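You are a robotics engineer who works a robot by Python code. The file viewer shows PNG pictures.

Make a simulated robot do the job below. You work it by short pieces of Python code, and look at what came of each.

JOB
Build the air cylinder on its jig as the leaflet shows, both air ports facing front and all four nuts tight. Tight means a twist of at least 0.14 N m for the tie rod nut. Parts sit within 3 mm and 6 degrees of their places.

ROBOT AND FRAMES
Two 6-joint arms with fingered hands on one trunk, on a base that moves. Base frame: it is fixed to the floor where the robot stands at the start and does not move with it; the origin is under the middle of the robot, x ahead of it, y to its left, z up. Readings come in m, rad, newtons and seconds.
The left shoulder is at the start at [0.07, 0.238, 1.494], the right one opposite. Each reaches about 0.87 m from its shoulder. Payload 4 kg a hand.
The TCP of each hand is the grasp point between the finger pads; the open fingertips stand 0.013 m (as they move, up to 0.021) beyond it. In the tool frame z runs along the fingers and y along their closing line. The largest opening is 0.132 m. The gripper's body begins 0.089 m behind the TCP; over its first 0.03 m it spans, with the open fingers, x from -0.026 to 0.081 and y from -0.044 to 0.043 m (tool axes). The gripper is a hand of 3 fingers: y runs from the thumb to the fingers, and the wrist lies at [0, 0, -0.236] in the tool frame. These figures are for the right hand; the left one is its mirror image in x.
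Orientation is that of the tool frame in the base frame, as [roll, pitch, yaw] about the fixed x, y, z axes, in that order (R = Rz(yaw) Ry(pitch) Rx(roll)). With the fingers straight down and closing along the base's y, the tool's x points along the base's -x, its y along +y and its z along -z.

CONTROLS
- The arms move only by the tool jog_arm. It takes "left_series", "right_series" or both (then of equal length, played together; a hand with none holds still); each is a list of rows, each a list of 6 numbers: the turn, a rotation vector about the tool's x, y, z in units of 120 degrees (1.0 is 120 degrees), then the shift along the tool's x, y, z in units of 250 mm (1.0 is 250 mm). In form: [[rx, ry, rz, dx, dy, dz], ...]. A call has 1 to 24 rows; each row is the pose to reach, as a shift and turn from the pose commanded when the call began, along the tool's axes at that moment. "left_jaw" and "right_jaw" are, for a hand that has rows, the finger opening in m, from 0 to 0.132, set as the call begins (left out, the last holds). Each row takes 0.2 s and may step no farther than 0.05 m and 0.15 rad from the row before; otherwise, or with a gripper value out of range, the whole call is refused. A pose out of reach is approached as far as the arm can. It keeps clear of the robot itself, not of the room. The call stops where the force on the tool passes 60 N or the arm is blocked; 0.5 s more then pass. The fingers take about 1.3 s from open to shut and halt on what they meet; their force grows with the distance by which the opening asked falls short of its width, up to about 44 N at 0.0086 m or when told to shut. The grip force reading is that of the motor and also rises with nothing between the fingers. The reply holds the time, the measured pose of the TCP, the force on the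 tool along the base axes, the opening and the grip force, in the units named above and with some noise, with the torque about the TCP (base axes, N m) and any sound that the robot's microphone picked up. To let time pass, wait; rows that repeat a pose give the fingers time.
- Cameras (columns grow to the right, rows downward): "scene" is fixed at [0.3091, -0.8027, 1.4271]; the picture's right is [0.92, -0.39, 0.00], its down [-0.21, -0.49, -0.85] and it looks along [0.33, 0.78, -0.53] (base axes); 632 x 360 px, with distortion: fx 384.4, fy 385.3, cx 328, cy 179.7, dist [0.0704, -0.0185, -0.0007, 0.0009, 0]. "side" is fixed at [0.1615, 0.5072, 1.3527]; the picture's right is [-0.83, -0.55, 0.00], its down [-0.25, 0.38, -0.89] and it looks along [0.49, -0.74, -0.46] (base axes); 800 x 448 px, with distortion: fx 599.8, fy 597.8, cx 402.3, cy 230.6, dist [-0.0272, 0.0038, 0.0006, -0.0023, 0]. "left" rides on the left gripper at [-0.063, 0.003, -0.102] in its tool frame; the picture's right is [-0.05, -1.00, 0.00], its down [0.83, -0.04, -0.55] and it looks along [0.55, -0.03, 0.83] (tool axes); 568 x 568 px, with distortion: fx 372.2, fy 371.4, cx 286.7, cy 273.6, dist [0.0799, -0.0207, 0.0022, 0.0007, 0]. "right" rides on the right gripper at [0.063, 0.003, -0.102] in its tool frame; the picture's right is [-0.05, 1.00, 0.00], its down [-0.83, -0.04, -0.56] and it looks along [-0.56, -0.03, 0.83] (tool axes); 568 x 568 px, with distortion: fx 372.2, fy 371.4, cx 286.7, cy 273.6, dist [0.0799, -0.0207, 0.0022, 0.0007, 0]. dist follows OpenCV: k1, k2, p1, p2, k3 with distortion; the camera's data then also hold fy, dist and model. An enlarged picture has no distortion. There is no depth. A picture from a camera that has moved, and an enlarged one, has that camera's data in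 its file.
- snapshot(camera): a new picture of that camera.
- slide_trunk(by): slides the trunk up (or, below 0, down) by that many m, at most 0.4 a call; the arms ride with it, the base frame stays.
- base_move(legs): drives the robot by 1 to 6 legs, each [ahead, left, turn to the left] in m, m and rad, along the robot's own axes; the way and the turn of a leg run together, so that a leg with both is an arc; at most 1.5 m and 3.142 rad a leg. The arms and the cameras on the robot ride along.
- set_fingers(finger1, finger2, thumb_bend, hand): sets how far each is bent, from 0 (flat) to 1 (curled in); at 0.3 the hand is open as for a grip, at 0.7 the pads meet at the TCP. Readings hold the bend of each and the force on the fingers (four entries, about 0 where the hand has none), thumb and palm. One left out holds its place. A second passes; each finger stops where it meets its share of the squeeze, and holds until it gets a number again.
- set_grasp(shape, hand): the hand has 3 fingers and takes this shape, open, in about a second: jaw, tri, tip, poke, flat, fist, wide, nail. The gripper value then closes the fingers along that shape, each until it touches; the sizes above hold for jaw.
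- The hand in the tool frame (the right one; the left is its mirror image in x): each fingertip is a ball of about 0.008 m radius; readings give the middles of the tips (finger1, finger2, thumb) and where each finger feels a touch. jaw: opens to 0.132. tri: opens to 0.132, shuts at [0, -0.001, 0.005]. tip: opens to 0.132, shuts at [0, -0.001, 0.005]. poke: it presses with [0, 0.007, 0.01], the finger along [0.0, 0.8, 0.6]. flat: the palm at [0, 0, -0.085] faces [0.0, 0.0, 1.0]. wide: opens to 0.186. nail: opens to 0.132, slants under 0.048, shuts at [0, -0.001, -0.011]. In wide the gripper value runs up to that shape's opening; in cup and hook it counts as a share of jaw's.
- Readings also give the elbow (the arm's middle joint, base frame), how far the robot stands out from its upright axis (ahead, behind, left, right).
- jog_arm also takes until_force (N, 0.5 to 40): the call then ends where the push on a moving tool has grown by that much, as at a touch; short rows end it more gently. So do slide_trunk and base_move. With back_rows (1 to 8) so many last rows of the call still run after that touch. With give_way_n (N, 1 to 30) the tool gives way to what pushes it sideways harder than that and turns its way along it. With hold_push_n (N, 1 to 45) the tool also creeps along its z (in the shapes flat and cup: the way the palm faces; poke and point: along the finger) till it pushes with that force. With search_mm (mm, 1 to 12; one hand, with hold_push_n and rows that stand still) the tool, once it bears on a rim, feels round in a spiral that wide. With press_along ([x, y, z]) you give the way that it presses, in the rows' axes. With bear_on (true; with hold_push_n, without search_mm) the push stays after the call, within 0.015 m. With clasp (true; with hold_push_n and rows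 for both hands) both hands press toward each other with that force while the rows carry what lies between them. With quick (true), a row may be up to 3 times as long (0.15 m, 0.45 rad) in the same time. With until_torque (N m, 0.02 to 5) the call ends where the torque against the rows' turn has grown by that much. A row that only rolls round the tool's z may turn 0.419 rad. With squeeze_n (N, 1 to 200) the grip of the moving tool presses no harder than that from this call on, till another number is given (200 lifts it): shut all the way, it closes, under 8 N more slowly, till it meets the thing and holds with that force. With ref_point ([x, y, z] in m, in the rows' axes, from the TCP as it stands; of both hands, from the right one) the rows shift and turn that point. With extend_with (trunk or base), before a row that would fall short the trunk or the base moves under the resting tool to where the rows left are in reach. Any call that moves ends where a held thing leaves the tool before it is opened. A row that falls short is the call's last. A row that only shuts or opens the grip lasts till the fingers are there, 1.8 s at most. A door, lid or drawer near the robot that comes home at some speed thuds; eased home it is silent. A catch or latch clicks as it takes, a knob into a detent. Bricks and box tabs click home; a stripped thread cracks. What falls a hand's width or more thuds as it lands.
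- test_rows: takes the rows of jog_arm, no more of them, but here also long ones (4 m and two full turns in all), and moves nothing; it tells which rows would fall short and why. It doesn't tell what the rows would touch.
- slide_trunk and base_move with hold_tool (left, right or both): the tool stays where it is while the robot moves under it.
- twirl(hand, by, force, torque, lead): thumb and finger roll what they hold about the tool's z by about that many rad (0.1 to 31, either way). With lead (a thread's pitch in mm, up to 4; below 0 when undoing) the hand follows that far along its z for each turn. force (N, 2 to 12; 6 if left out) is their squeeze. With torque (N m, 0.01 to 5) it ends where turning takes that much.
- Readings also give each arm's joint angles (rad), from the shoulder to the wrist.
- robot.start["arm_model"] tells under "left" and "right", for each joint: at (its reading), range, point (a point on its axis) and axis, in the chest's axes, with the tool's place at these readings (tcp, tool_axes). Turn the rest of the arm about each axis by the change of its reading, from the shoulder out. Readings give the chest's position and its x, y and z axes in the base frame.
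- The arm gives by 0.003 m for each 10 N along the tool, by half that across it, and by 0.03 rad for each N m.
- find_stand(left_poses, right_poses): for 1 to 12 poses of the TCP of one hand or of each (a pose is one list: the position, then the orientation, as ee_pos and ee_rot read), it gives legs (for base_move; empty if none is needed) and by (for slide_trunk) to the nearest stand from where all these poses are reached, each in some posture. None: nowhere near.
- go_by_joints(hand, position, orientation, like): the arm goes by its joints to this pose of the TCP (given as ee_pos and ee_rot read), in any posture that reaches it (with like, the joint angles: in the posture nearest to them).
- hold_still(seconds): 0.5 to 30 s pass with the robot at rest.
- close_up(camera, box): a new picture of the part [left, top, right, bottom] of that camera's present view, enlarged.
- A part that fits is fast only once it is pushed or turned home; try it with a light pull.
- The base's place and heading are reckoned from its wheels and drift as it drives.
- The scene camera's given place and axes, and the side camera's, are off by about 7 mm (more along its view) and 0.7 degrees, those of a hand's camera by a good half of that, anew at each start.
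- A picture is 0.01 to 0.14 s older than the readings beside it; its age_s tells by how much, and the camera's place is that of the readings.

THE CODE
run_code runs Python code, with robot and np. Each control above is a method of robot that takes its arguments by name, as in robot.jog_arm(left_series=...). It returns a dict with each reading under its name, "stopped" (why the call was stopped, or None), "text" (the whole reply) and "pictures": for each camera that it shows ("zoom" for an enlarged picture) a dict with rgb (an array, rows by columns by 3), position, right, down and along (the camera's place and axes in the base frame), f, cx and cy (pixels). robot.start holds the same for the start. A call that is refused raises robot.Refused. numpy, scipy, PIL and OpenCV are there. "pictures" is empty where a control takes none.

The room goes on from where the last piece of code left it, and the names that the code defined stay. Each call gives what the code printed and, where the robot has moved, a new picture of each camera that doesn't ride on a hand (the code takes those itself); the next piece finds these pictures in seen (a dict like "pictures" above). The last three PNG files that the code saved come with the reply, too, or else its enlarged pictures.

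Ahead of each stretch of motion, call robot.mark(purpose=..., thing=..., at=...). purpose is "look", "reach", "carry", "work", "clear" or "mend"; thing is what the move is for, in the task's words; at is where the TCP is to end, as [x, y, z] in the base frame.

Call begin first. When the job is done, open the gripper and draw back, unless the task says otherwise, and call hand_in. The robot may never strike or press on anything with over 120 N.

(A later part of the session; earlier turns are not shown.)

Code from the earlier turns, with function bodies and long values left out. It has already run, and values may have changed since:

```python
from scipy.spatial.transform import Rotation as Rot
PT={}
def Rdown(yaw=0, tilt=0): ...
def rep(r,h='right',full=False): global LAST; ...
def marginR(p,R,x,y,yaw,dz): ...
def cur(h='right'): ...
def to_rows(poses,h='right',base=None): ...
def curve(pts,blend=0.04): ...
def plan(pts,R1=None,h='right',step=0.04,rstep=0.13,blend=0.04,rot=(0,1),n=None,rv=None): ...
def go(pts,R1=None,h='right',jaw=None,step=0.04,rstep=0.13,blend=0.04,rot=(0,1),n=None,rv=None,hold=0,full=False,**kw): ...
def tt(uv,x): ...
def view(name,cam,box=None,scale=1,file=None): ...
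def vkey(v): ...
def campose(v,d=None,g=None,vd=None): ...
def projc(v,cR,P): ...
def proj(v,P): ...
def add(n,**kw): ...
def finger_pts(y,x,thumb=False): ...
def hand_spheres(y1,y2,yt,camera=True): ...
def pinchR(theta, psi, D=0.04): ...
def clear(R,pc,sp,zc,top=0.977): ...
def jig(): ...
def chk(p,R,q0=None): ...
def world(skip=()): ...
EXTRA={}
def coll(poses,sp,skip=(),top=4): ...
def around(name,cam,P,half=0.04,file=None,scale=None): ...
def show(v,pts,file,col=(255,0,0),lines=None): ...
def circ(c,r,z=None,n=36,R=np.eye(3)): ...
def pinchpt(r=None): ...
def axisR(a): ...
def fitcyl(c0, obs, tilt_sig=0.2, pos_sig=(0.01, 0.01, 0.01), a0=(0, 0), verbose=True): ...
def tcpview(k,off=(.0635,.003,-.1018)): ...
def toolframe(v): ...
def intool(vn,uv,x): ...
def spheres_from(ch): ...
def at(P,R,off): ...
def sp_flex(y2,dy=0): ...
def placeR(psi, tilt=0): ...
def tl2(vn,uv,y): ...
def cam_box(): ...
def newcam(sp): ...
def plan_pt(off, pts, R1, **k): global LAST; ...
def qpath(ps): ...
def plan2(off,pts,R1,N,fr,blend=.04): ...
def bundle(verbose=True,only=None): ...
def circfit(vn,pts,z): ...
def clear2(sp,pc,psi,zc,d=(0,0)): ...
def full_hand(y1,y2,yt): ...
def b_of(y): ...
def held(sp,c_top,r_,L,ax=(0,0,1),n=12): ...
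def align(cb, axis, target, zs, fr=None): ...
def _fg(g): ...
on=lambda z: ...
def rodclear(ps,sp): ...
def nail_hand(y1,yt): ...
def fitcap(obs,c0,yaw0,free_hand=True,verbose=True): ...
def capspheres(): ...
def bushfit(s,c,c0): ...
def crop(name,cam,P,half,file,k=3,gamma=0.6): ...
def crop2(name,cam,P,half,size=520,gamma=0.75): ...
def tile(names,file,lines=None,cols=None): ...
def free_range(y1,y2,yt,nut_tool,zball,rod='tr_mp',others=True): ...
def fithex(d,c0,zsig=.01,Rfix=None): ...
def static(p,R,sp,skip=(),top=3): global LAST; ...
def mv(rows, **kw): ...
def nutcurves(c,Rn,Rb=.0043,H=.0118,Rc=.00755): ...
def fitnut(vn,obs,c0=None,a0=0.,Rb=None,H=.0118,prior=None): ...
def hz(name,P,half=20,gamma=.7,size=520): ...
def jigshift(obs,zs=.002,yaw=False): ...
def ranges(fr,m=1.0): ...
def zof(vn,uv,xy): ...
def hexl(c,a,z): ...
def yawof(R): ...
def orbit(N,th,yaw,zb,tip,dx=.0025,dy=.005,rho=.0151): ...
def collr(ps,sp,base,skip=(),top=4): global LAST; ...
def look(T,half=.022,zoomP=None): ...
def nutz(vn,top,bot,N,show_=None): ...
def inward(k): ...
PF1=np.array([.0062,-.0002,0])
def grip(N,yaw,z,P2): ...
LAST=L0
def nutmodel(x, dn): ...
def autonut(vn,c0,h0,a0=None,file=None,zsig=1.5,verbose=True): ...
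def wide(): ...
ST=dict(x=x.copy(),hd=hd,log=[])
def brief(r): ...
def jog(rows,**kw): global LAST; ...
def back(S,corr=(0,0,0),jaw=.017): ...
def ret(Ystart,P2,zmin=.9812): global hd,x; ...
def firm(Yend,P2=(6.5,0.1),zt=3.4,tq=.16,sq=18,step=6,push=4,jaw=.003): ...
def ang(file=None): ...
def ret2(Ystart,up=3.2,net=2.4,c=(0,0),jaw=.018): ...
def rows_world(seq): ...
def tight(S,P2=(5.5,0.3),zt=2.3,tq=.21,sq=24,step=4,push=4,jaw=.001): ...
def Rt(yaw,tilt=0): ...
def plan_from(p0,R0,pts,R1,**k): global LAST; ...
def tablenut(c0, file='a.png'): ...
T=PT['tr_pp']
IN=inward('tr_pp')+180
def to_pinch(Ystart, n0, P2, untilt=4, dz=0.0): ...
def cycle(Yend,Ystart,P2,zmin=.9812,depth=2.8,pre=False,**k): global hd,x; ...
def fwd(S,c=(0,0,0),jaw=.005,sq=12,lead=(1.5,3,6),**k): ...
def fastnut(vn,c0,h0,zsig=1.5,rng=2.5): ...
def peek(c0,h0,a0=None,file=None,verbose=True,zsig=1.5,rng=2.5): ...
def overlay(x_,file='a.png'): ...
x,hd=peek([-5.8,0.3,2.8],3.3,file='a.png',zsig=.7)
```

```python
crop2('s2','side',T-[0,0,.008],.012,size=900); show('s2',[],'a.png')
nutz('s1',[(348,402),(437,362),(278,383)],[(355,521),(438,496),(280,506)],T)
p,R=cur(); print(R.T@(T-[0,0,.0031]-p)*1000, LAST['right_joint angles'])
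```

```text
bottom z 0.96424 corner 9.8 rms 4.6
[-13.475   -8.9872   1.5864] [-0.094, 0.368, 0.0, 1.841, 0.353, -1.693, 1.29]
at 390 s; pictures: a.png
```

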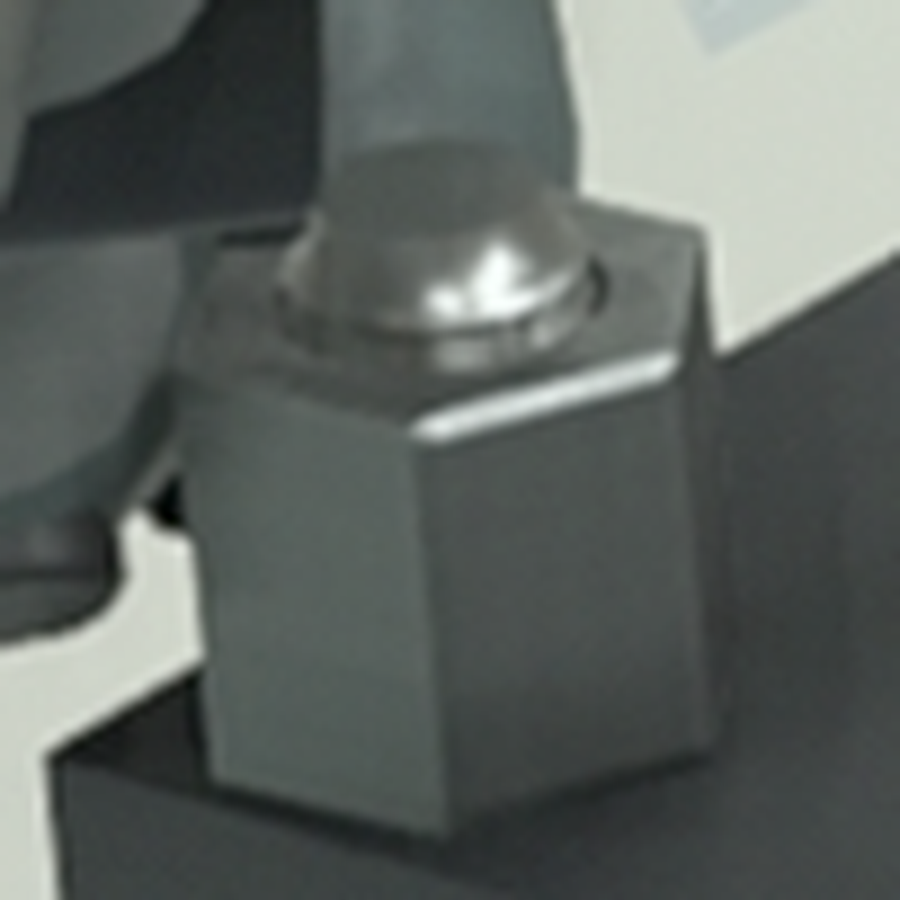

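```python
nutz('s2',[(415,435),(680,368),(703,232),(175,378)],[(445,840),(710,752),(215,778)],T)
```

```text
bottom z 0.964 corner 7.1 rms 4.5
at 390 s; pictures: none, as the robot has not moved
```

```python
p,R=cur(); y0=np.degrees(yawof(R))
pc=np.r_[T[:2],.9785]-R@np.array([-.0058,0,0])     # where the arm is aimed now
BASE=(pc,R); print(p-pc)
IN=inward('tr_pp')+180; g=grip(T,46,.9805,np.array([.0058,0,0]))
out=(p-pc)*[1,1,0]
Wp=[pc+out*.5+[0,0,.002],pc+out*.7+[0,0,.010],pc+out*.7+[0,0,.028]]+[pc+out*.7*(1-k)+(g[0]-pc)*[k,k,0]+[0,0,.048] for k in np.linspace(0,1,8)]+[g[0]+[0,0,.032],g[0]+[0,0,.014]]
Wy=np.r_[y0,y0,y0,np.linspace(y0,46,10)[1:],46]
ps=[(P_,Rdown(np.radians(y))) for P_,y in zip(Wp,Wy)]
EXTRA['nut_pp']=(PT['tr_pp'][:2],.0075,.976)
collr(ps[2:],full_hand(17,17,18),ps[1],top=4); qpath(ps)
robot.mark(purpose='mend',thing='tie rod nut',at=g[0].tolist())
r=rep(robot.jog_arm(right_series=to_rows(ps,base=BASE),right_jaw=.018,quick=True)); print(ps[-1][0])
p,R=cur(); c0=R.T@(T-[0,0,.0031]-p)*1000; print(c0)
x,hd=peek(c0,3.15,file='a.png',rng=4)
```

```text
[ 0.0117  0.0005 -0.0004]
clearance [('tr_pp', (8.5, 'th', 0)), ('nut_pp', (9.0, 'th', 0)), ('prodJ', (14.1, 'th', 4)), ('bushJ', (14.7, 'f1', 10))]
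q min [-0.09  0.37  0.    1.82  0.37 -1.85 -1.73  0.  ] max [-0.05  0.43  0.    1.95  0.45 -1.73  1.32  0.  ] max step [0.01 0.03 0.   0.05 0.03 0.05 0.36 0.  ]
stop: None | t 392.9 pos [0.712, -0.0197, 0.9948] rot [3.136, -0.014, -2.34] F [-0.3, 0.3, 0.2] T [-0.03, 0.01, 0.01] open 0.0194 gf 0.0
   bend [0.65, 0.64, 0.64] ff [0.0, 0.0, 0.0, 0.0, 0.1, 0.1] tips [[0.0117, 0.0172, 0.005], [-0.0125, 0.0164, 0.005], [0.0004, -0.0177, 0.0038]] q [-0.056, 0.382, 0.0, 1.848, 0.394, -1.782, -1.738]
    right joints allow a turn about the tool's z of : [4.712, -1.222]
[ 0.7035 -0.0232  0.9945]
[13.938   3.5566 18.9364]
nut top in tool [13.03  1.48 19.01] angle in tool 38.9 corner heading 7.0 rod above nut 3.29 ztcp 0.9949
at 393 s; pictures: scene, side, a.png
```

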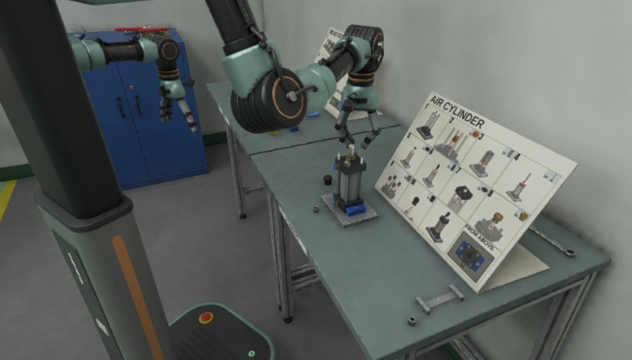

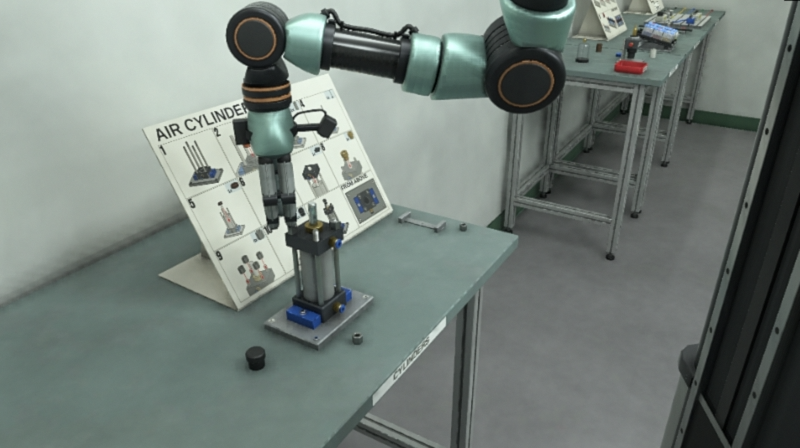

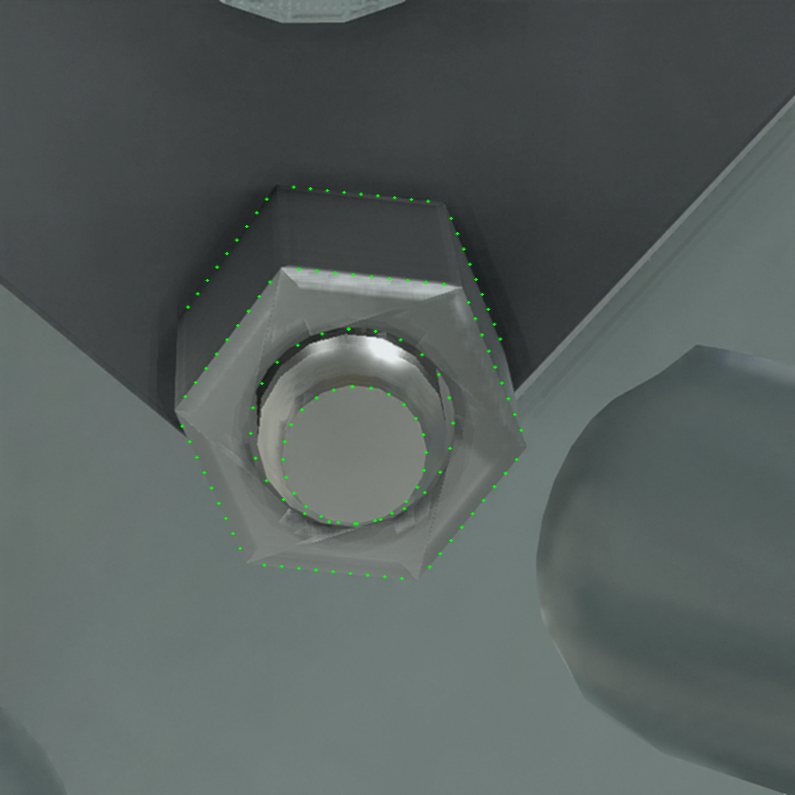

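```python
c=(x[0]-5.8,x[1]-0.2)
r=jog([(0,0,0,c[0]*.8,c[1]*.8,3),(0,0,0,*c,7),(0,0,0,*c,11),(0,0,0,*c,14),(0,0,0,*c,15.8)],until_force=3); ST['ref']=[.0058,0,0]; brief(r)
x,hd=peek([5.8,0.2,3.4],3.2,file='a.png')
```

```text
t 394.5 yaw 45.9 F [-0.4 -0.1  1.5] Tnut 0.021 ff [1.9, 0.0, 0.0] tips y [17.2, 16.4, -17.7] stop  
nut top in tool [5.87 0.26 4.  ] angle in tool 39.6 corner heading 6.2 rod above nut 3.52 ztcp 0.9797
at 394 s; pictures: scene, side, a.png
```

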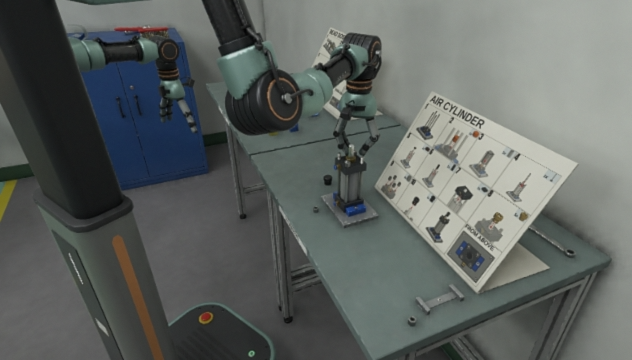

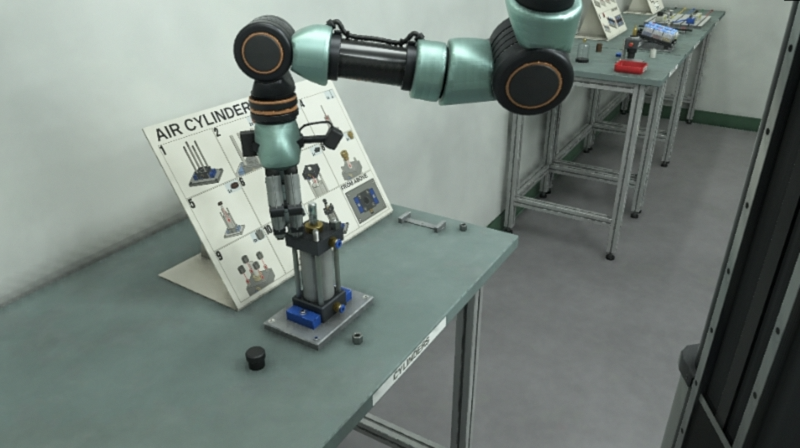

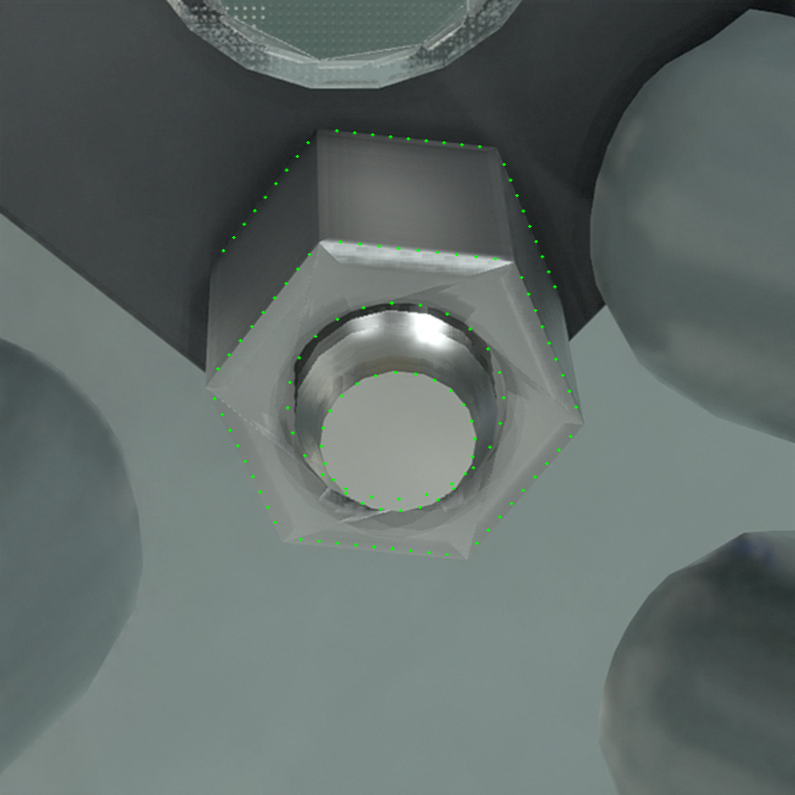

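```python
robot.mark(purpose='work',thing='tie rod nut',at=grip(T,15,.9790,PF1)[0].tolist())
x[2]=3.5
Tn=tight(22,P2=(5.8,0.2),zt=3.5,tq=.28,sq=21,step=4.4,push=4,jaw=.002)
x,hd=peek([5.8,0.5,2.8],3.35,file='a.png',zsig=.7)
```

```text
t 397.3 yaw 24.4 F [ 1.6 -0.3  2.6] Tnut 0.075 ff [21.6, 0.1, 24.1] tips y [11.8, -1.8, -8.6] stop  
   T [0.04, 0.07, 0.08] touch [[0.0082, 0.0079, 0.0068], None, [0.0024, -0.0045, 0.0043]] gf 21.2 tips [[0.0128, 0.0118, 0.0053], [-0.0119, -0.0018, -0.0002], [0.0004, -0.0086, 0.0029]] [0.7071, -0.0278, 0.9783]
nut top in tool [7.11 0.67 2.42] angle in tool 25.1 corner heading 59.2 rod above nut 3.37 ztcp 0.9783
at 397 s; pictures: scene, side, a.png
```

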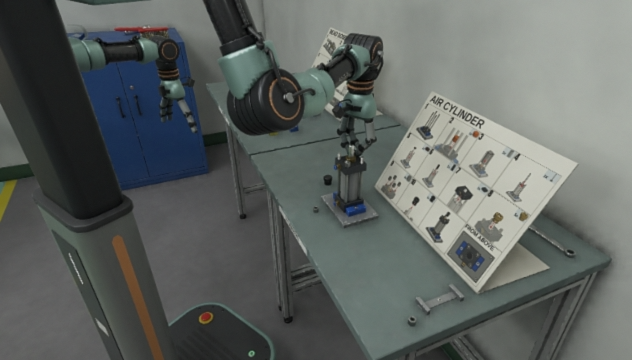

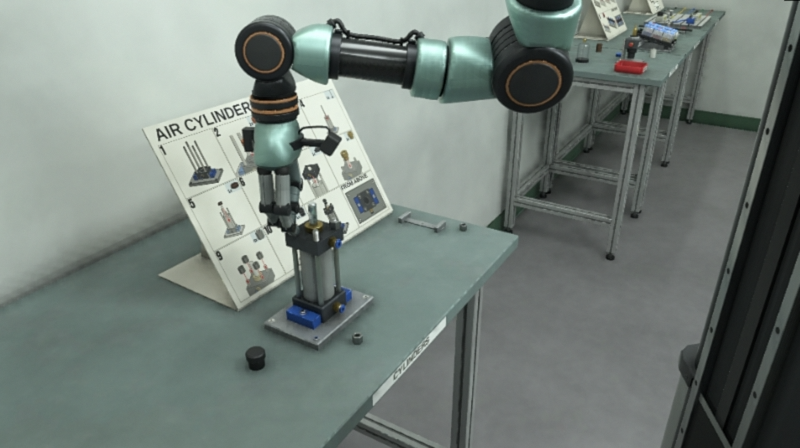

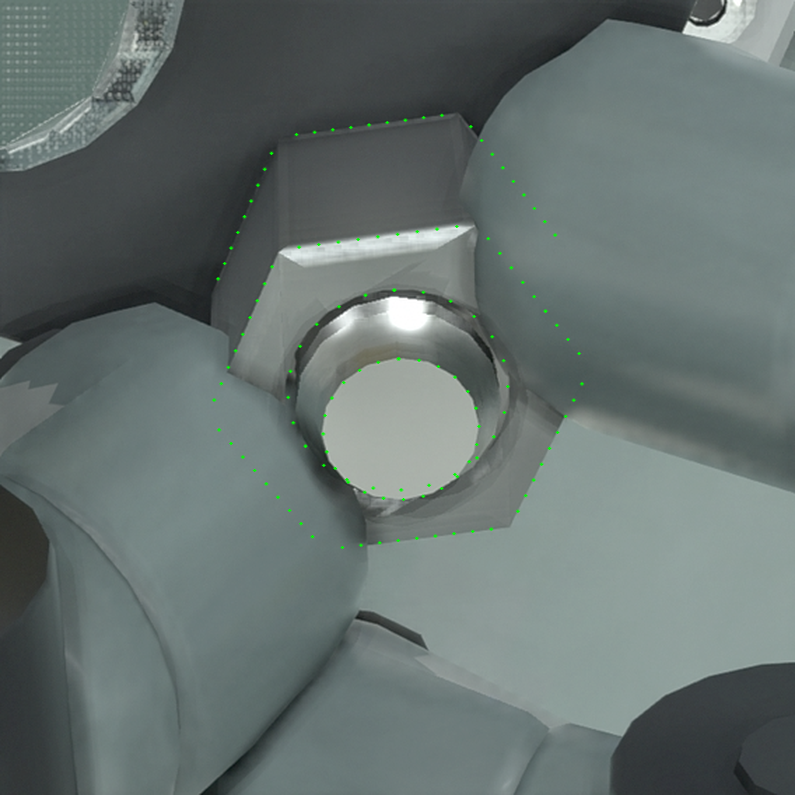

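```python
def more(S,c=(0,0,0),step=5,tq=None,push=None):
    ST['ref']=[(x[0]-c[0])/1000,(x[1]-c[1])/1000,.005]; n=int(np.ceil(S/step)); k=dict(until_torque=tq) if tq else {}
    if push: k['hold_push_n']=push
    r=jog(rows_world([(S*i/n,0,tuple(np.array(c)*min(1,2*i/n))) for i in range(1,n+1)]),ref_point=ST['ref'],**k)
    Tn=brief(r); print('   T',r['right_ft_torque'],'touch',r.get('right_touch')); return Tn
Tn=more(34,(1.3,0,0),tq=.17)
x,hd=peek([6,0.5,2.5],3.35,file='a.png',zsig=.7)
view('h1','right',[130,110,440,420],1.4,'b.png')
```

```text
t 399.1 yaw -9.9 F [ 7.  -1.8  2.6] Tnut 0.052 ff [14.3, 0.0, 26.7] tips y [13.5, -1.8, -8.0] stop  
   T [0.01, 0.0, 0.05] touch [[0.0112, 0.008, 0.0045], None, [0.0031, -0.0044, 0.004]]
nut top in tool [3.38 0.08 3.32] angle in tool 12.1 corner heading 38.0 rod above nut 3.63 ztcp 0.9789
at 399 s; pictures: scene, side, a.png, b.png
```

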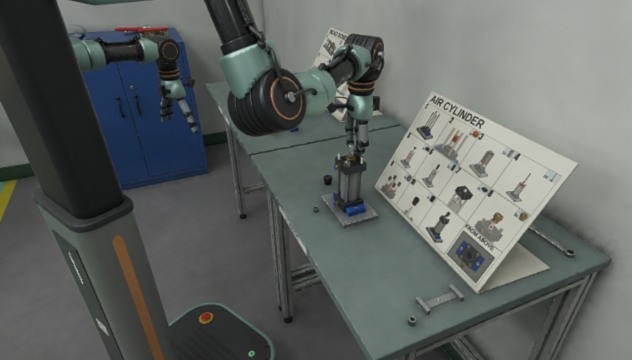

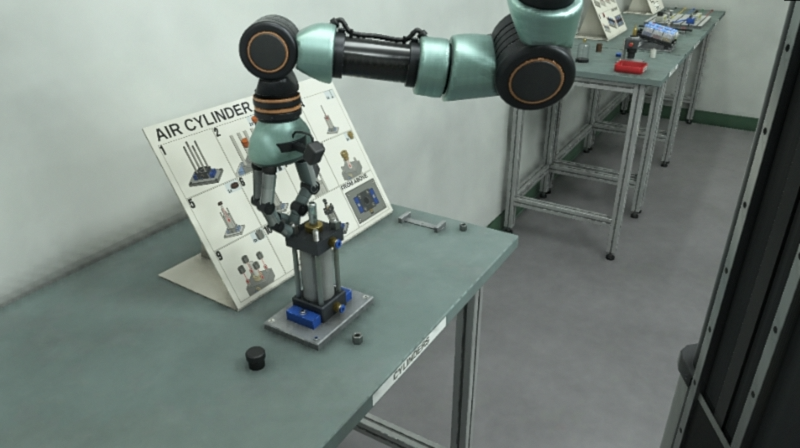

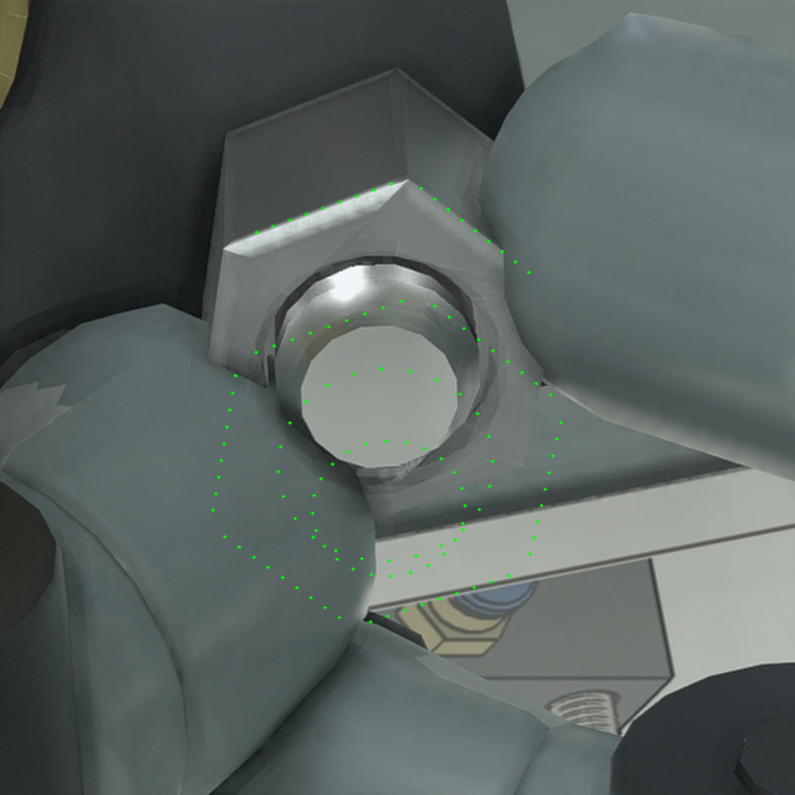

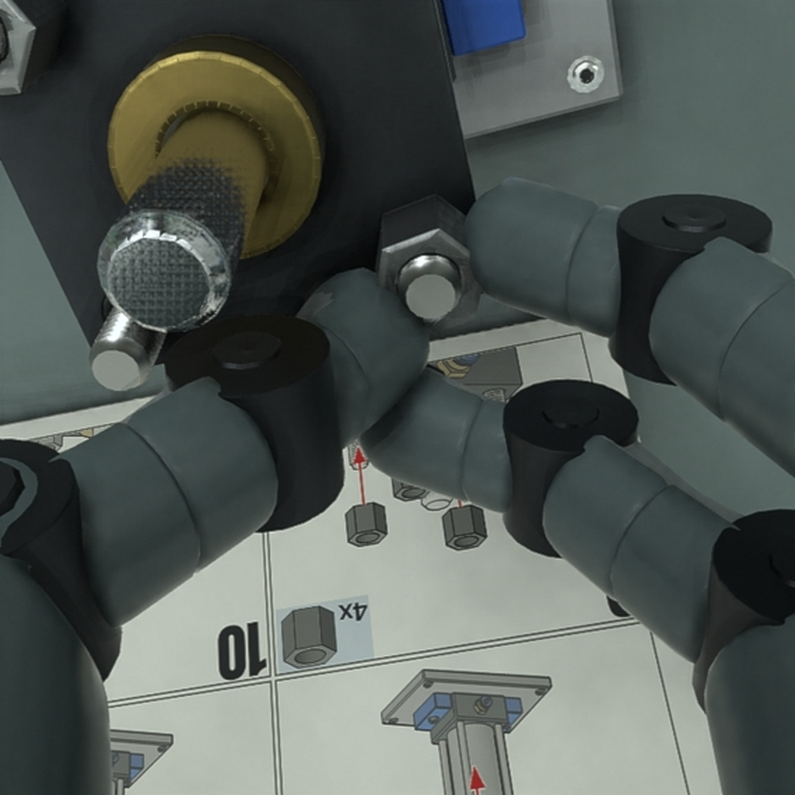

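```python
x,hd=peek([8.3,0,2.4],3.4,file='b.png',rng=1)
def swing(Ystart,n0,dpos=(0,0),up=3.5,net=2.2,tilt=0,jaw=.018):
    # open, lift, turn back about the nut; dpos: where the hand is to move, in the final tool axes (mm)
    S=(Ystart-np.degrees(yawof(cur()[1])))%360; n=int(np.ceil(S/21)); c=Rot.from_euler('z',-S,degrees=True).as_matrix()@np.r_[dpos,0]
    seq=[(0,0,(0,0,-up*.25)),(0,0,(0,0,-up*.8)),(0,0,(0,0,-up))]+[(-S*k,tilt*k,tuple(c*k+[0,0,-(up if k<1 else net)])) for k in np.linspace(0,1,n+1)[1:]]
    r=jog(rows_world(seq),jaw=jaw,ref_point=[n0[0]/1000,n0[1]/1000,.005],quick=True); brief(r)
swing(IN+19,(5.8,0.3),(0.3,0),up=3.8,net=2.6)
x,hd=peek([5.5,0.2,4],3.2,file='a.png')
```

```text
nut top in tool [ 8.41 -0.1   2.85] angle in tool 10.9 corner heading 39.2 rod above nut 3.52 ztcp 0.9785
  t 402.2 yaw 66.2 F [ 0.1 -0.8 -0.4] Tnut -0.043 ff [0.0, 0.1, 0.0] tips y [17.3, 17.3, -17.9] stop  
nut top in tool [ 4.71 -0.1   4.37] angle in tool 26.2 corner heading 40.0 rod above nut 3.2 ztcp 0.9804
at 402 s; pictures: scene, side, b.png, a.png
```

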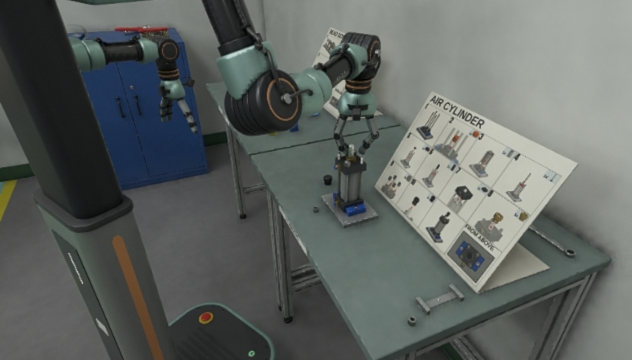

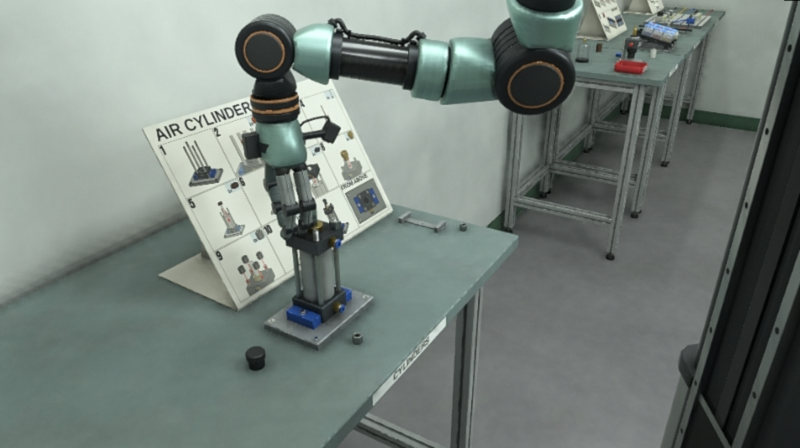

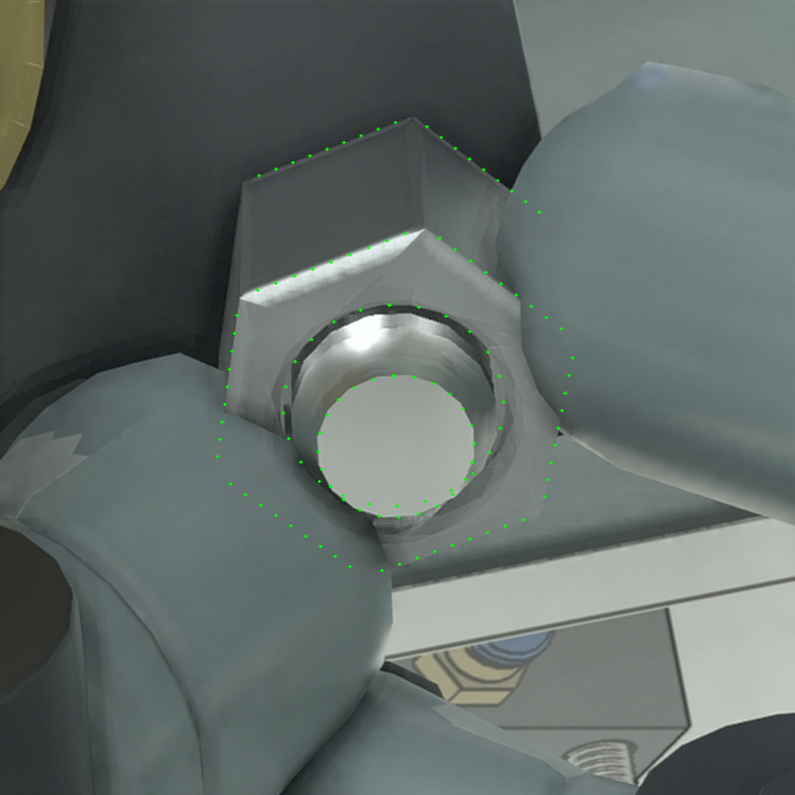

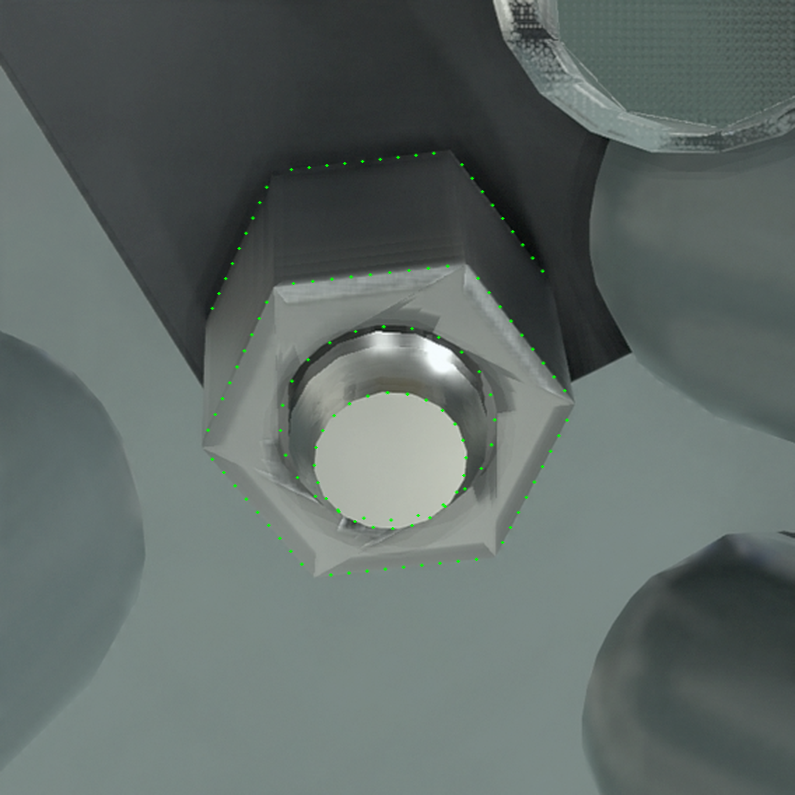

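```python
Tn=tight(18,P2=(5.0,0.3),zt=3.5,tq=.30,sq=23,step=4.5,push=4,jaw=.001)
x,hd=peek([5.6,0.7,2.8],3.35,file='a.png',zsig=.7,rng=1.5)
```

```text
t 403.8 yaw 48.2 F [ 2.1 -3.9  3.5] Tnut 0.038 ff [21.1, 0.0, 21.4] tips y [11.7, -3.1, -8.7] stop  
   T [0.04, 0.08, 0.06] touch [[0.0084, 0.0092, 0.0069], None, [-0.0002, -0.004, 0.0023]] gf 23.4 tips [[0.0112, 0.0117, 0.0051], [-0.0124, -0.0031, 0.0003], [0.0, -0.0087, 0.0042]] [0.7047, -0.0285, 0.9792]
nut top in tool [4.09 2.4  2.57] angle in tool 9.1 corner heading 39.0 rod above nut 3.31 ztcp 0.9785
at 404 s; pictures: scene, side, a.png
```

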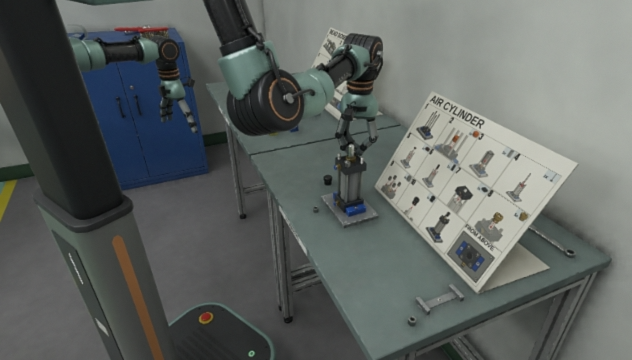

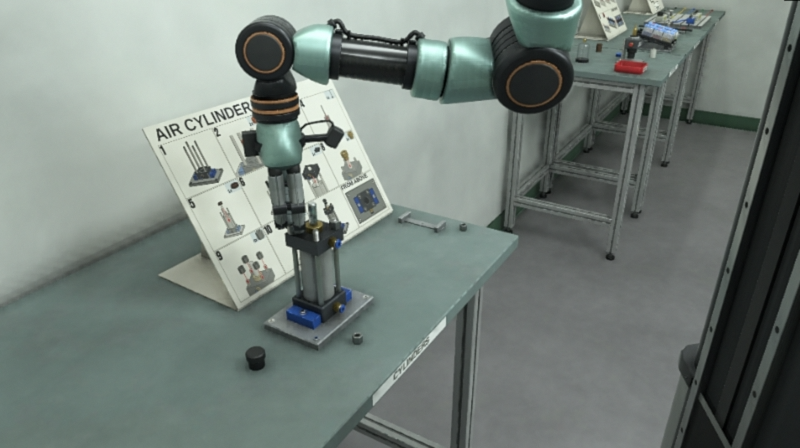

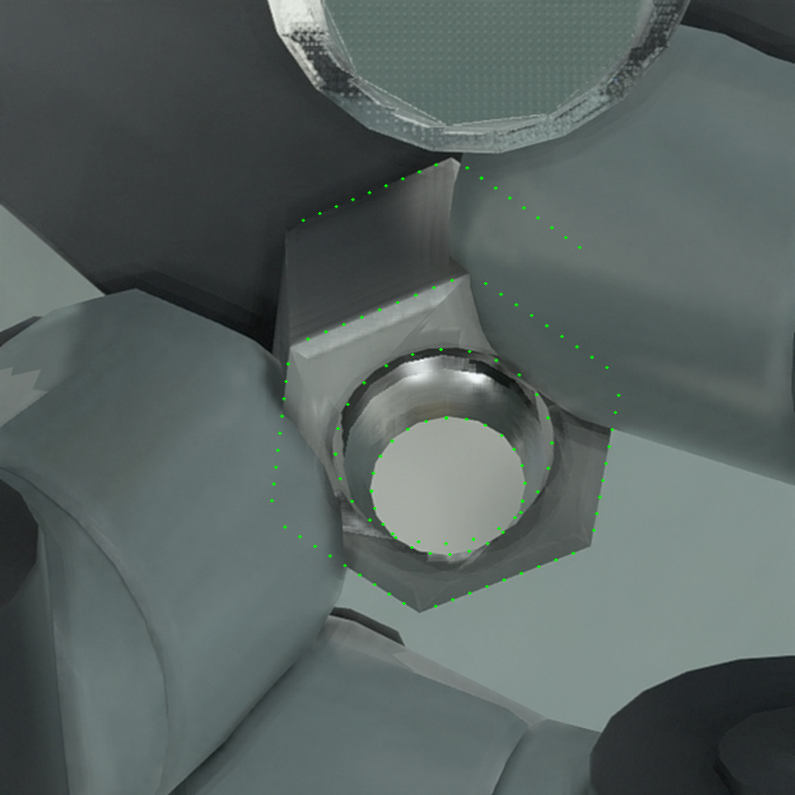

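```python
swing(IN+20,(4.8,0.5),(-.9,0),up=3.2,net=2.0)
x,hd=peek([5.7,0.2,4],3.2,file='a.png')
def shut(P2=(5.7,0.3),zt=3.4,sq=21,push=4,jaw=.002):
    global x,hd
    c=(x[0]-P2[0],x[1]-P2[1],x[2]-zt); ST['ref']=[P2[0]/1000,P2[1]/1000,.005]
    r=jog([(0,0,0,*c)]*2,jaw=jaw,squeeze_n=sq,hold_push_n=push); brief(r); print('   touch',r.get('right_touch'))
    x,hd=peek([P2[0],P2[1]+.5,zt-.6],3.35,file='b.png',zsig=.7,rng=1.5)
shut()
```

```text
t 406.8 yaw 67.0 F [ 1.1 -1.3  0.4] Tnut -0.008 ff [0.0, 0.1, 0.0] tips y [16.7, 16.1, -17.8] stop  
nut top in tool [ 6.14 -0.45  4.07] angle in tool 25.7 corner heading 41.3 rod above nut 3.22 ztcp 0.9801
  t 407.7 yaw 66.9 F [-0.8  0.3  2.1] Tnut -0.005 ff [3.0, 0.0, 0.4] tips y [14.0, 9.3, -11.8] stop  
   touch [[0.0076, 0.011, 0.0124], None, [0.0043, -0.0049, 0.0038]]
nut top in tool [6.54 0.61 3.7 ] angle in tool 25.7 corner heading 40.9 rod above nut 3.31 ztcp 0.9796
at 408 s; pictures: scene, side, a.png, b.png
```

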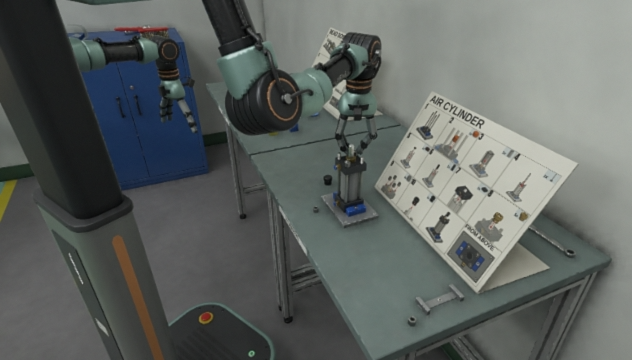

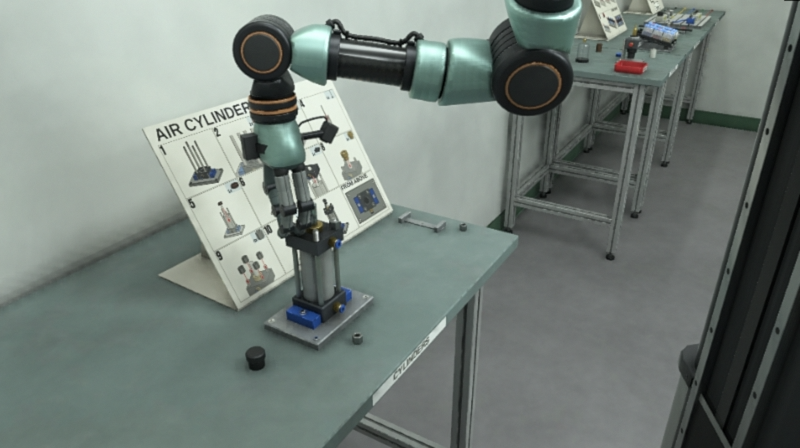

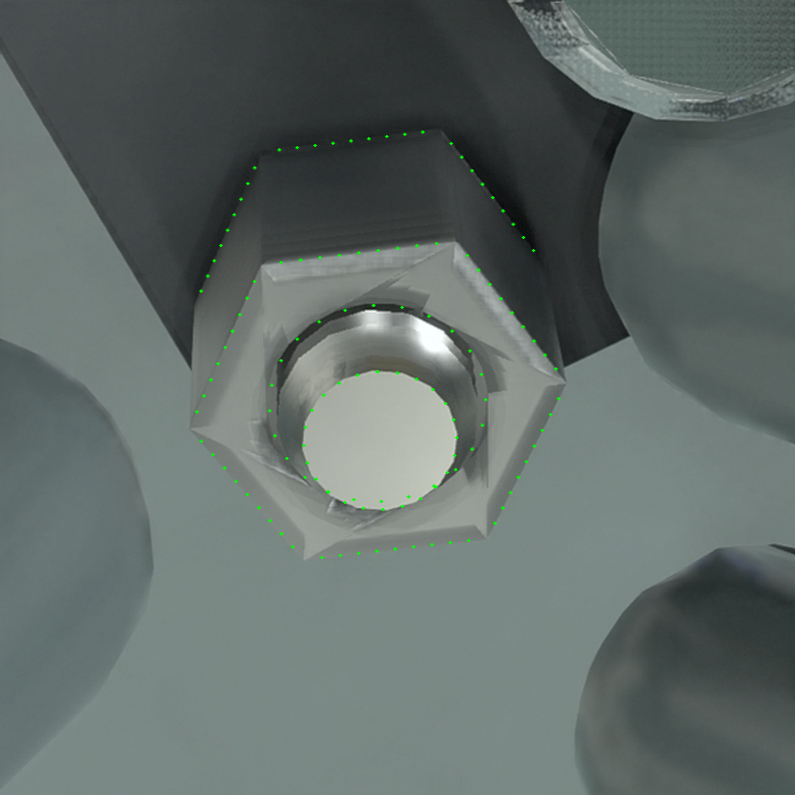

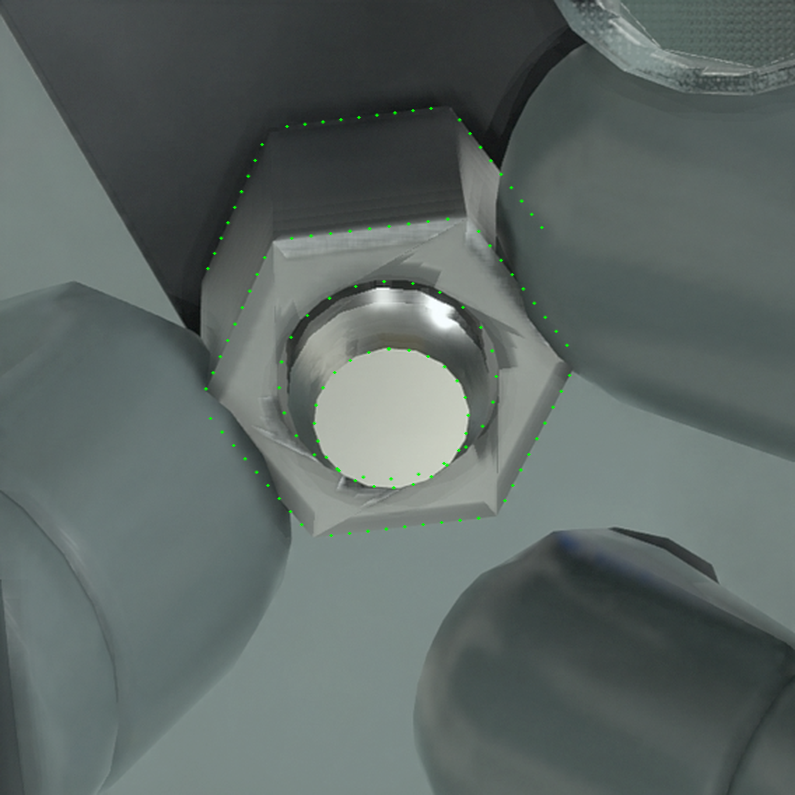

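```python
r=jog([(0,0,0,.9,0,0)]*4,hold_push_n=4); brief(r); print('   touch',r.get('right_touch'),r['right_grasp_force'])
x,hd=peek([5.7,.8,2.8],3.35,file='b.png',zsig=.7,rng=1.5)
```

```text
t 408.6 yaw 66.9 F [3.1 1.3 3. ] Tnut 0.017 ff [16.0, 0.0, 18.5] tips y [13.0, -1.6, -7.6] stop  
   touch [[0.0084, 0.0097, 0.0075], None, [0.0018, -0.0033, 0.0035]] 20.8
nut top in tool [6.51 1.88 3.03] angle in tool 26.0 corner heading 40.7 rod above nut 3.35 ztcp 0.9789
at 409 s; pictures: scene, side, b.png
```

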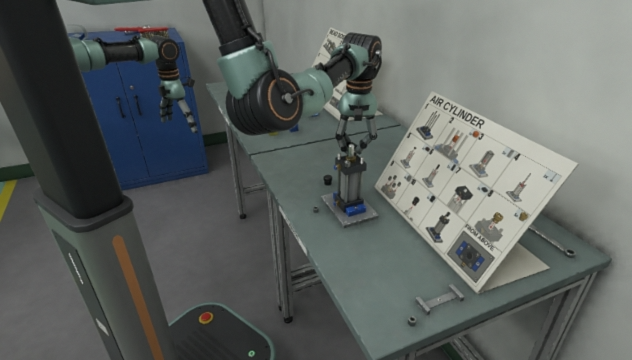

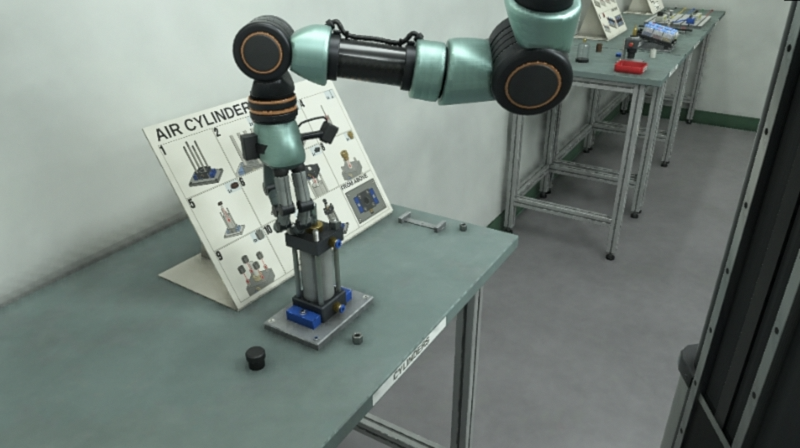

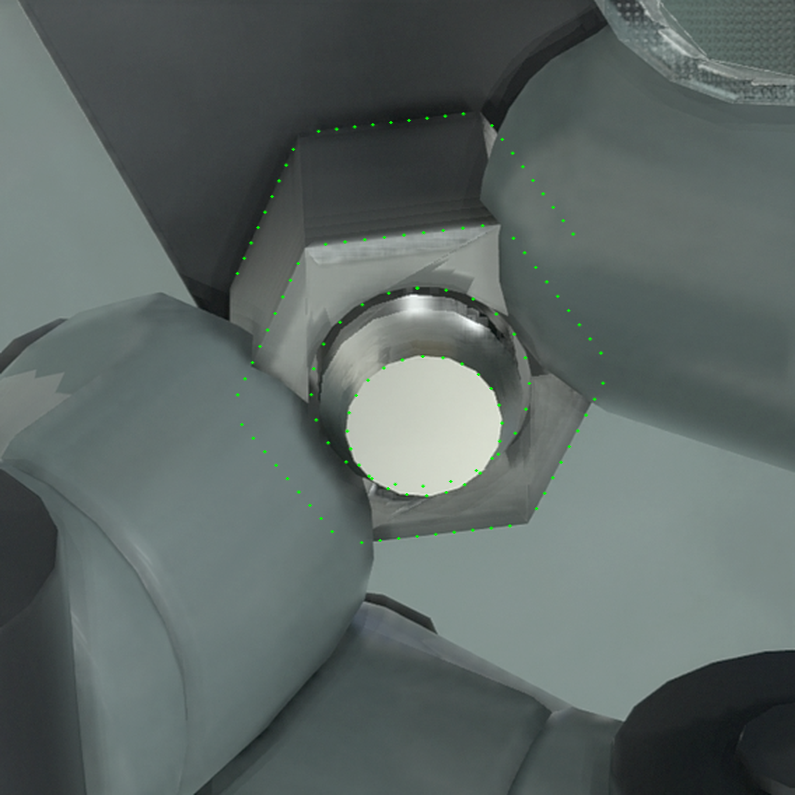

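```python
ST['ref']=[.0046,.0005,.005]
r=jog(rows_world([(17,0,(.5,0,.2)),(34,0,(.5,0,.2))]),ref_point=ST['ref'],quick=True,until_torque=.35); ST['ref']=[.006,.001,0]; brief(r); print(r['right_ft_torque'],r.get('right_touch'))
x,hd=peek([5.9,1.2,2.8],3.35,file='a.png',zsig=.7,rng=2)
```

```text
t 409.7 yaw 33.2 F [6.3 4.2 3.7] Tnut -0.002 ff [16.4, 0.0, 20.7] tips y [13.0, -1.6, -7.2] stop  
[0.04, 0.08, -0.01] [[0.0118, 0.0089, 0.0069], None, [0.0027, -0.0041, 0.0031]]
nut top in tool [4.75 0.29 3.4 ] angle in tool 4.4 corner heading 28.5 rod above nut 4.11 ztcp 0.9785
at 410 s; pictures: scene, side, a.png
```

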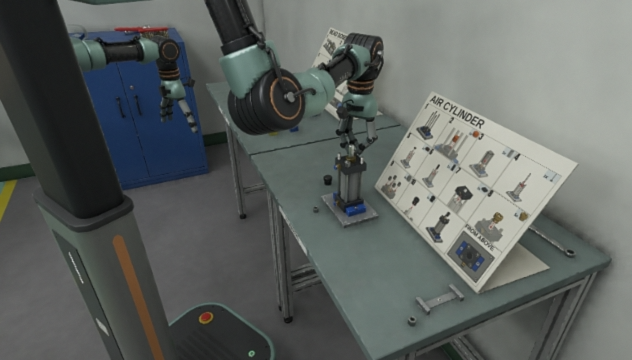

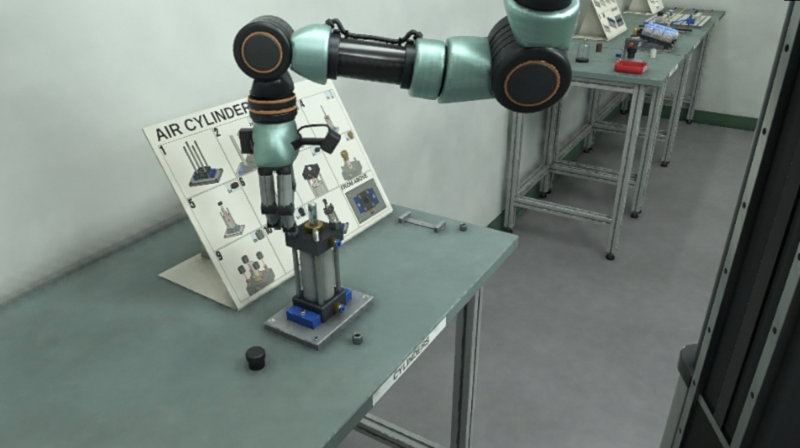

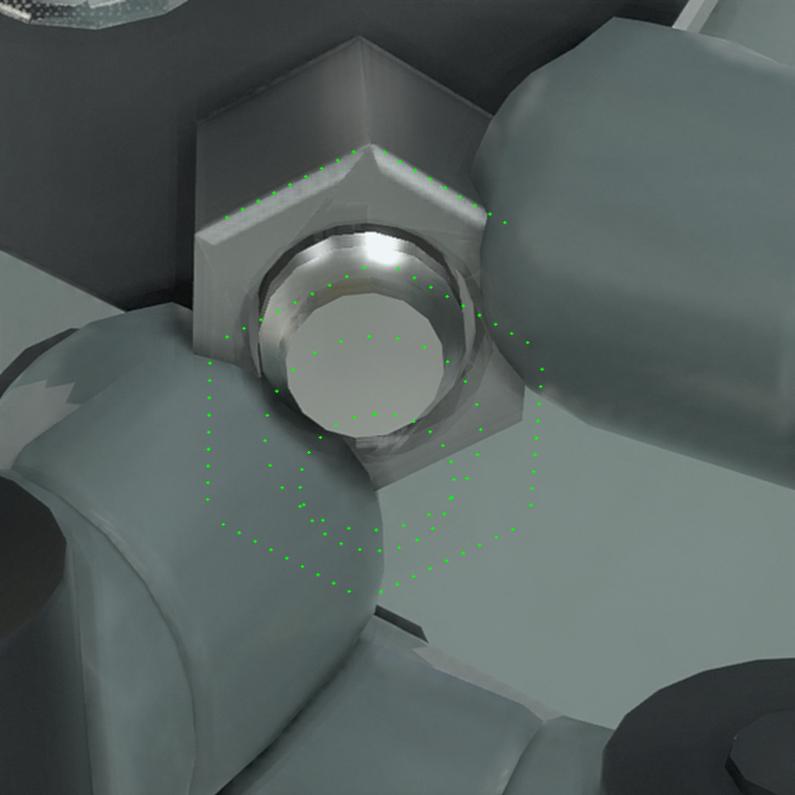

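```python
swing(IN+19,(4.8,0.5),(-.4,0),up=3.6,net=1.6,tilt=-4.5)
x,hd=peek([5.3,0.2,3],3.2,file='a.png')
def shut(P2=(5.0,0.5),zt=2.5,sq=23,push=4,jaw=.001):
    global x,hd
    c=(x[0]-P2[0],x[1]-P2[1],x[2]-zt); ST['ref']=[P2[0]/1000,P2[1]/1000,.005]
    r=jog([(0,0,0,*c)]*6,jaw=jaw,squeeze_n=sq,hold_push_n=push); brief(r); print('   touch',r.get('right_touch'),r['right_grasp_force'])
    x,hd=peek([P2[0]+.6,P2[1]+1,zt-.3],3.35,file='b.png',zsig=.7,rng=1.5)
shut()
```

```text
t 412.8 yaw 66.2 F [0.6 0.3 0.4] Tnut -0.012 ff [0.0, 0.0, 0.0] tips y [16.4, 17.1, -18.9] stop  
nut top in tool [5.45 0.99 2.17] angle in tool 36.8 corner heading 29.4 rod above nut 3.22 ztcp 0.9782
  t 415.2 yaw 65.8 F [2.6 0.  2.6] Tnut -0.021 ff [18.8, 0.0, 19.2] tips y [11.9, -3.0, -9.0] stop  
   touch [[0.01, 0.0076, 0.008], None, [0.0008, -0.0041, 0.0043]] 22.9
nut top in tool [5.31 1.25 2.12] angle in tool 36.0 corner heading 29.8 rod above nut 3.37 ztcp 0.978
at 415 s; pictures: scene, side, a.png, b.png
```

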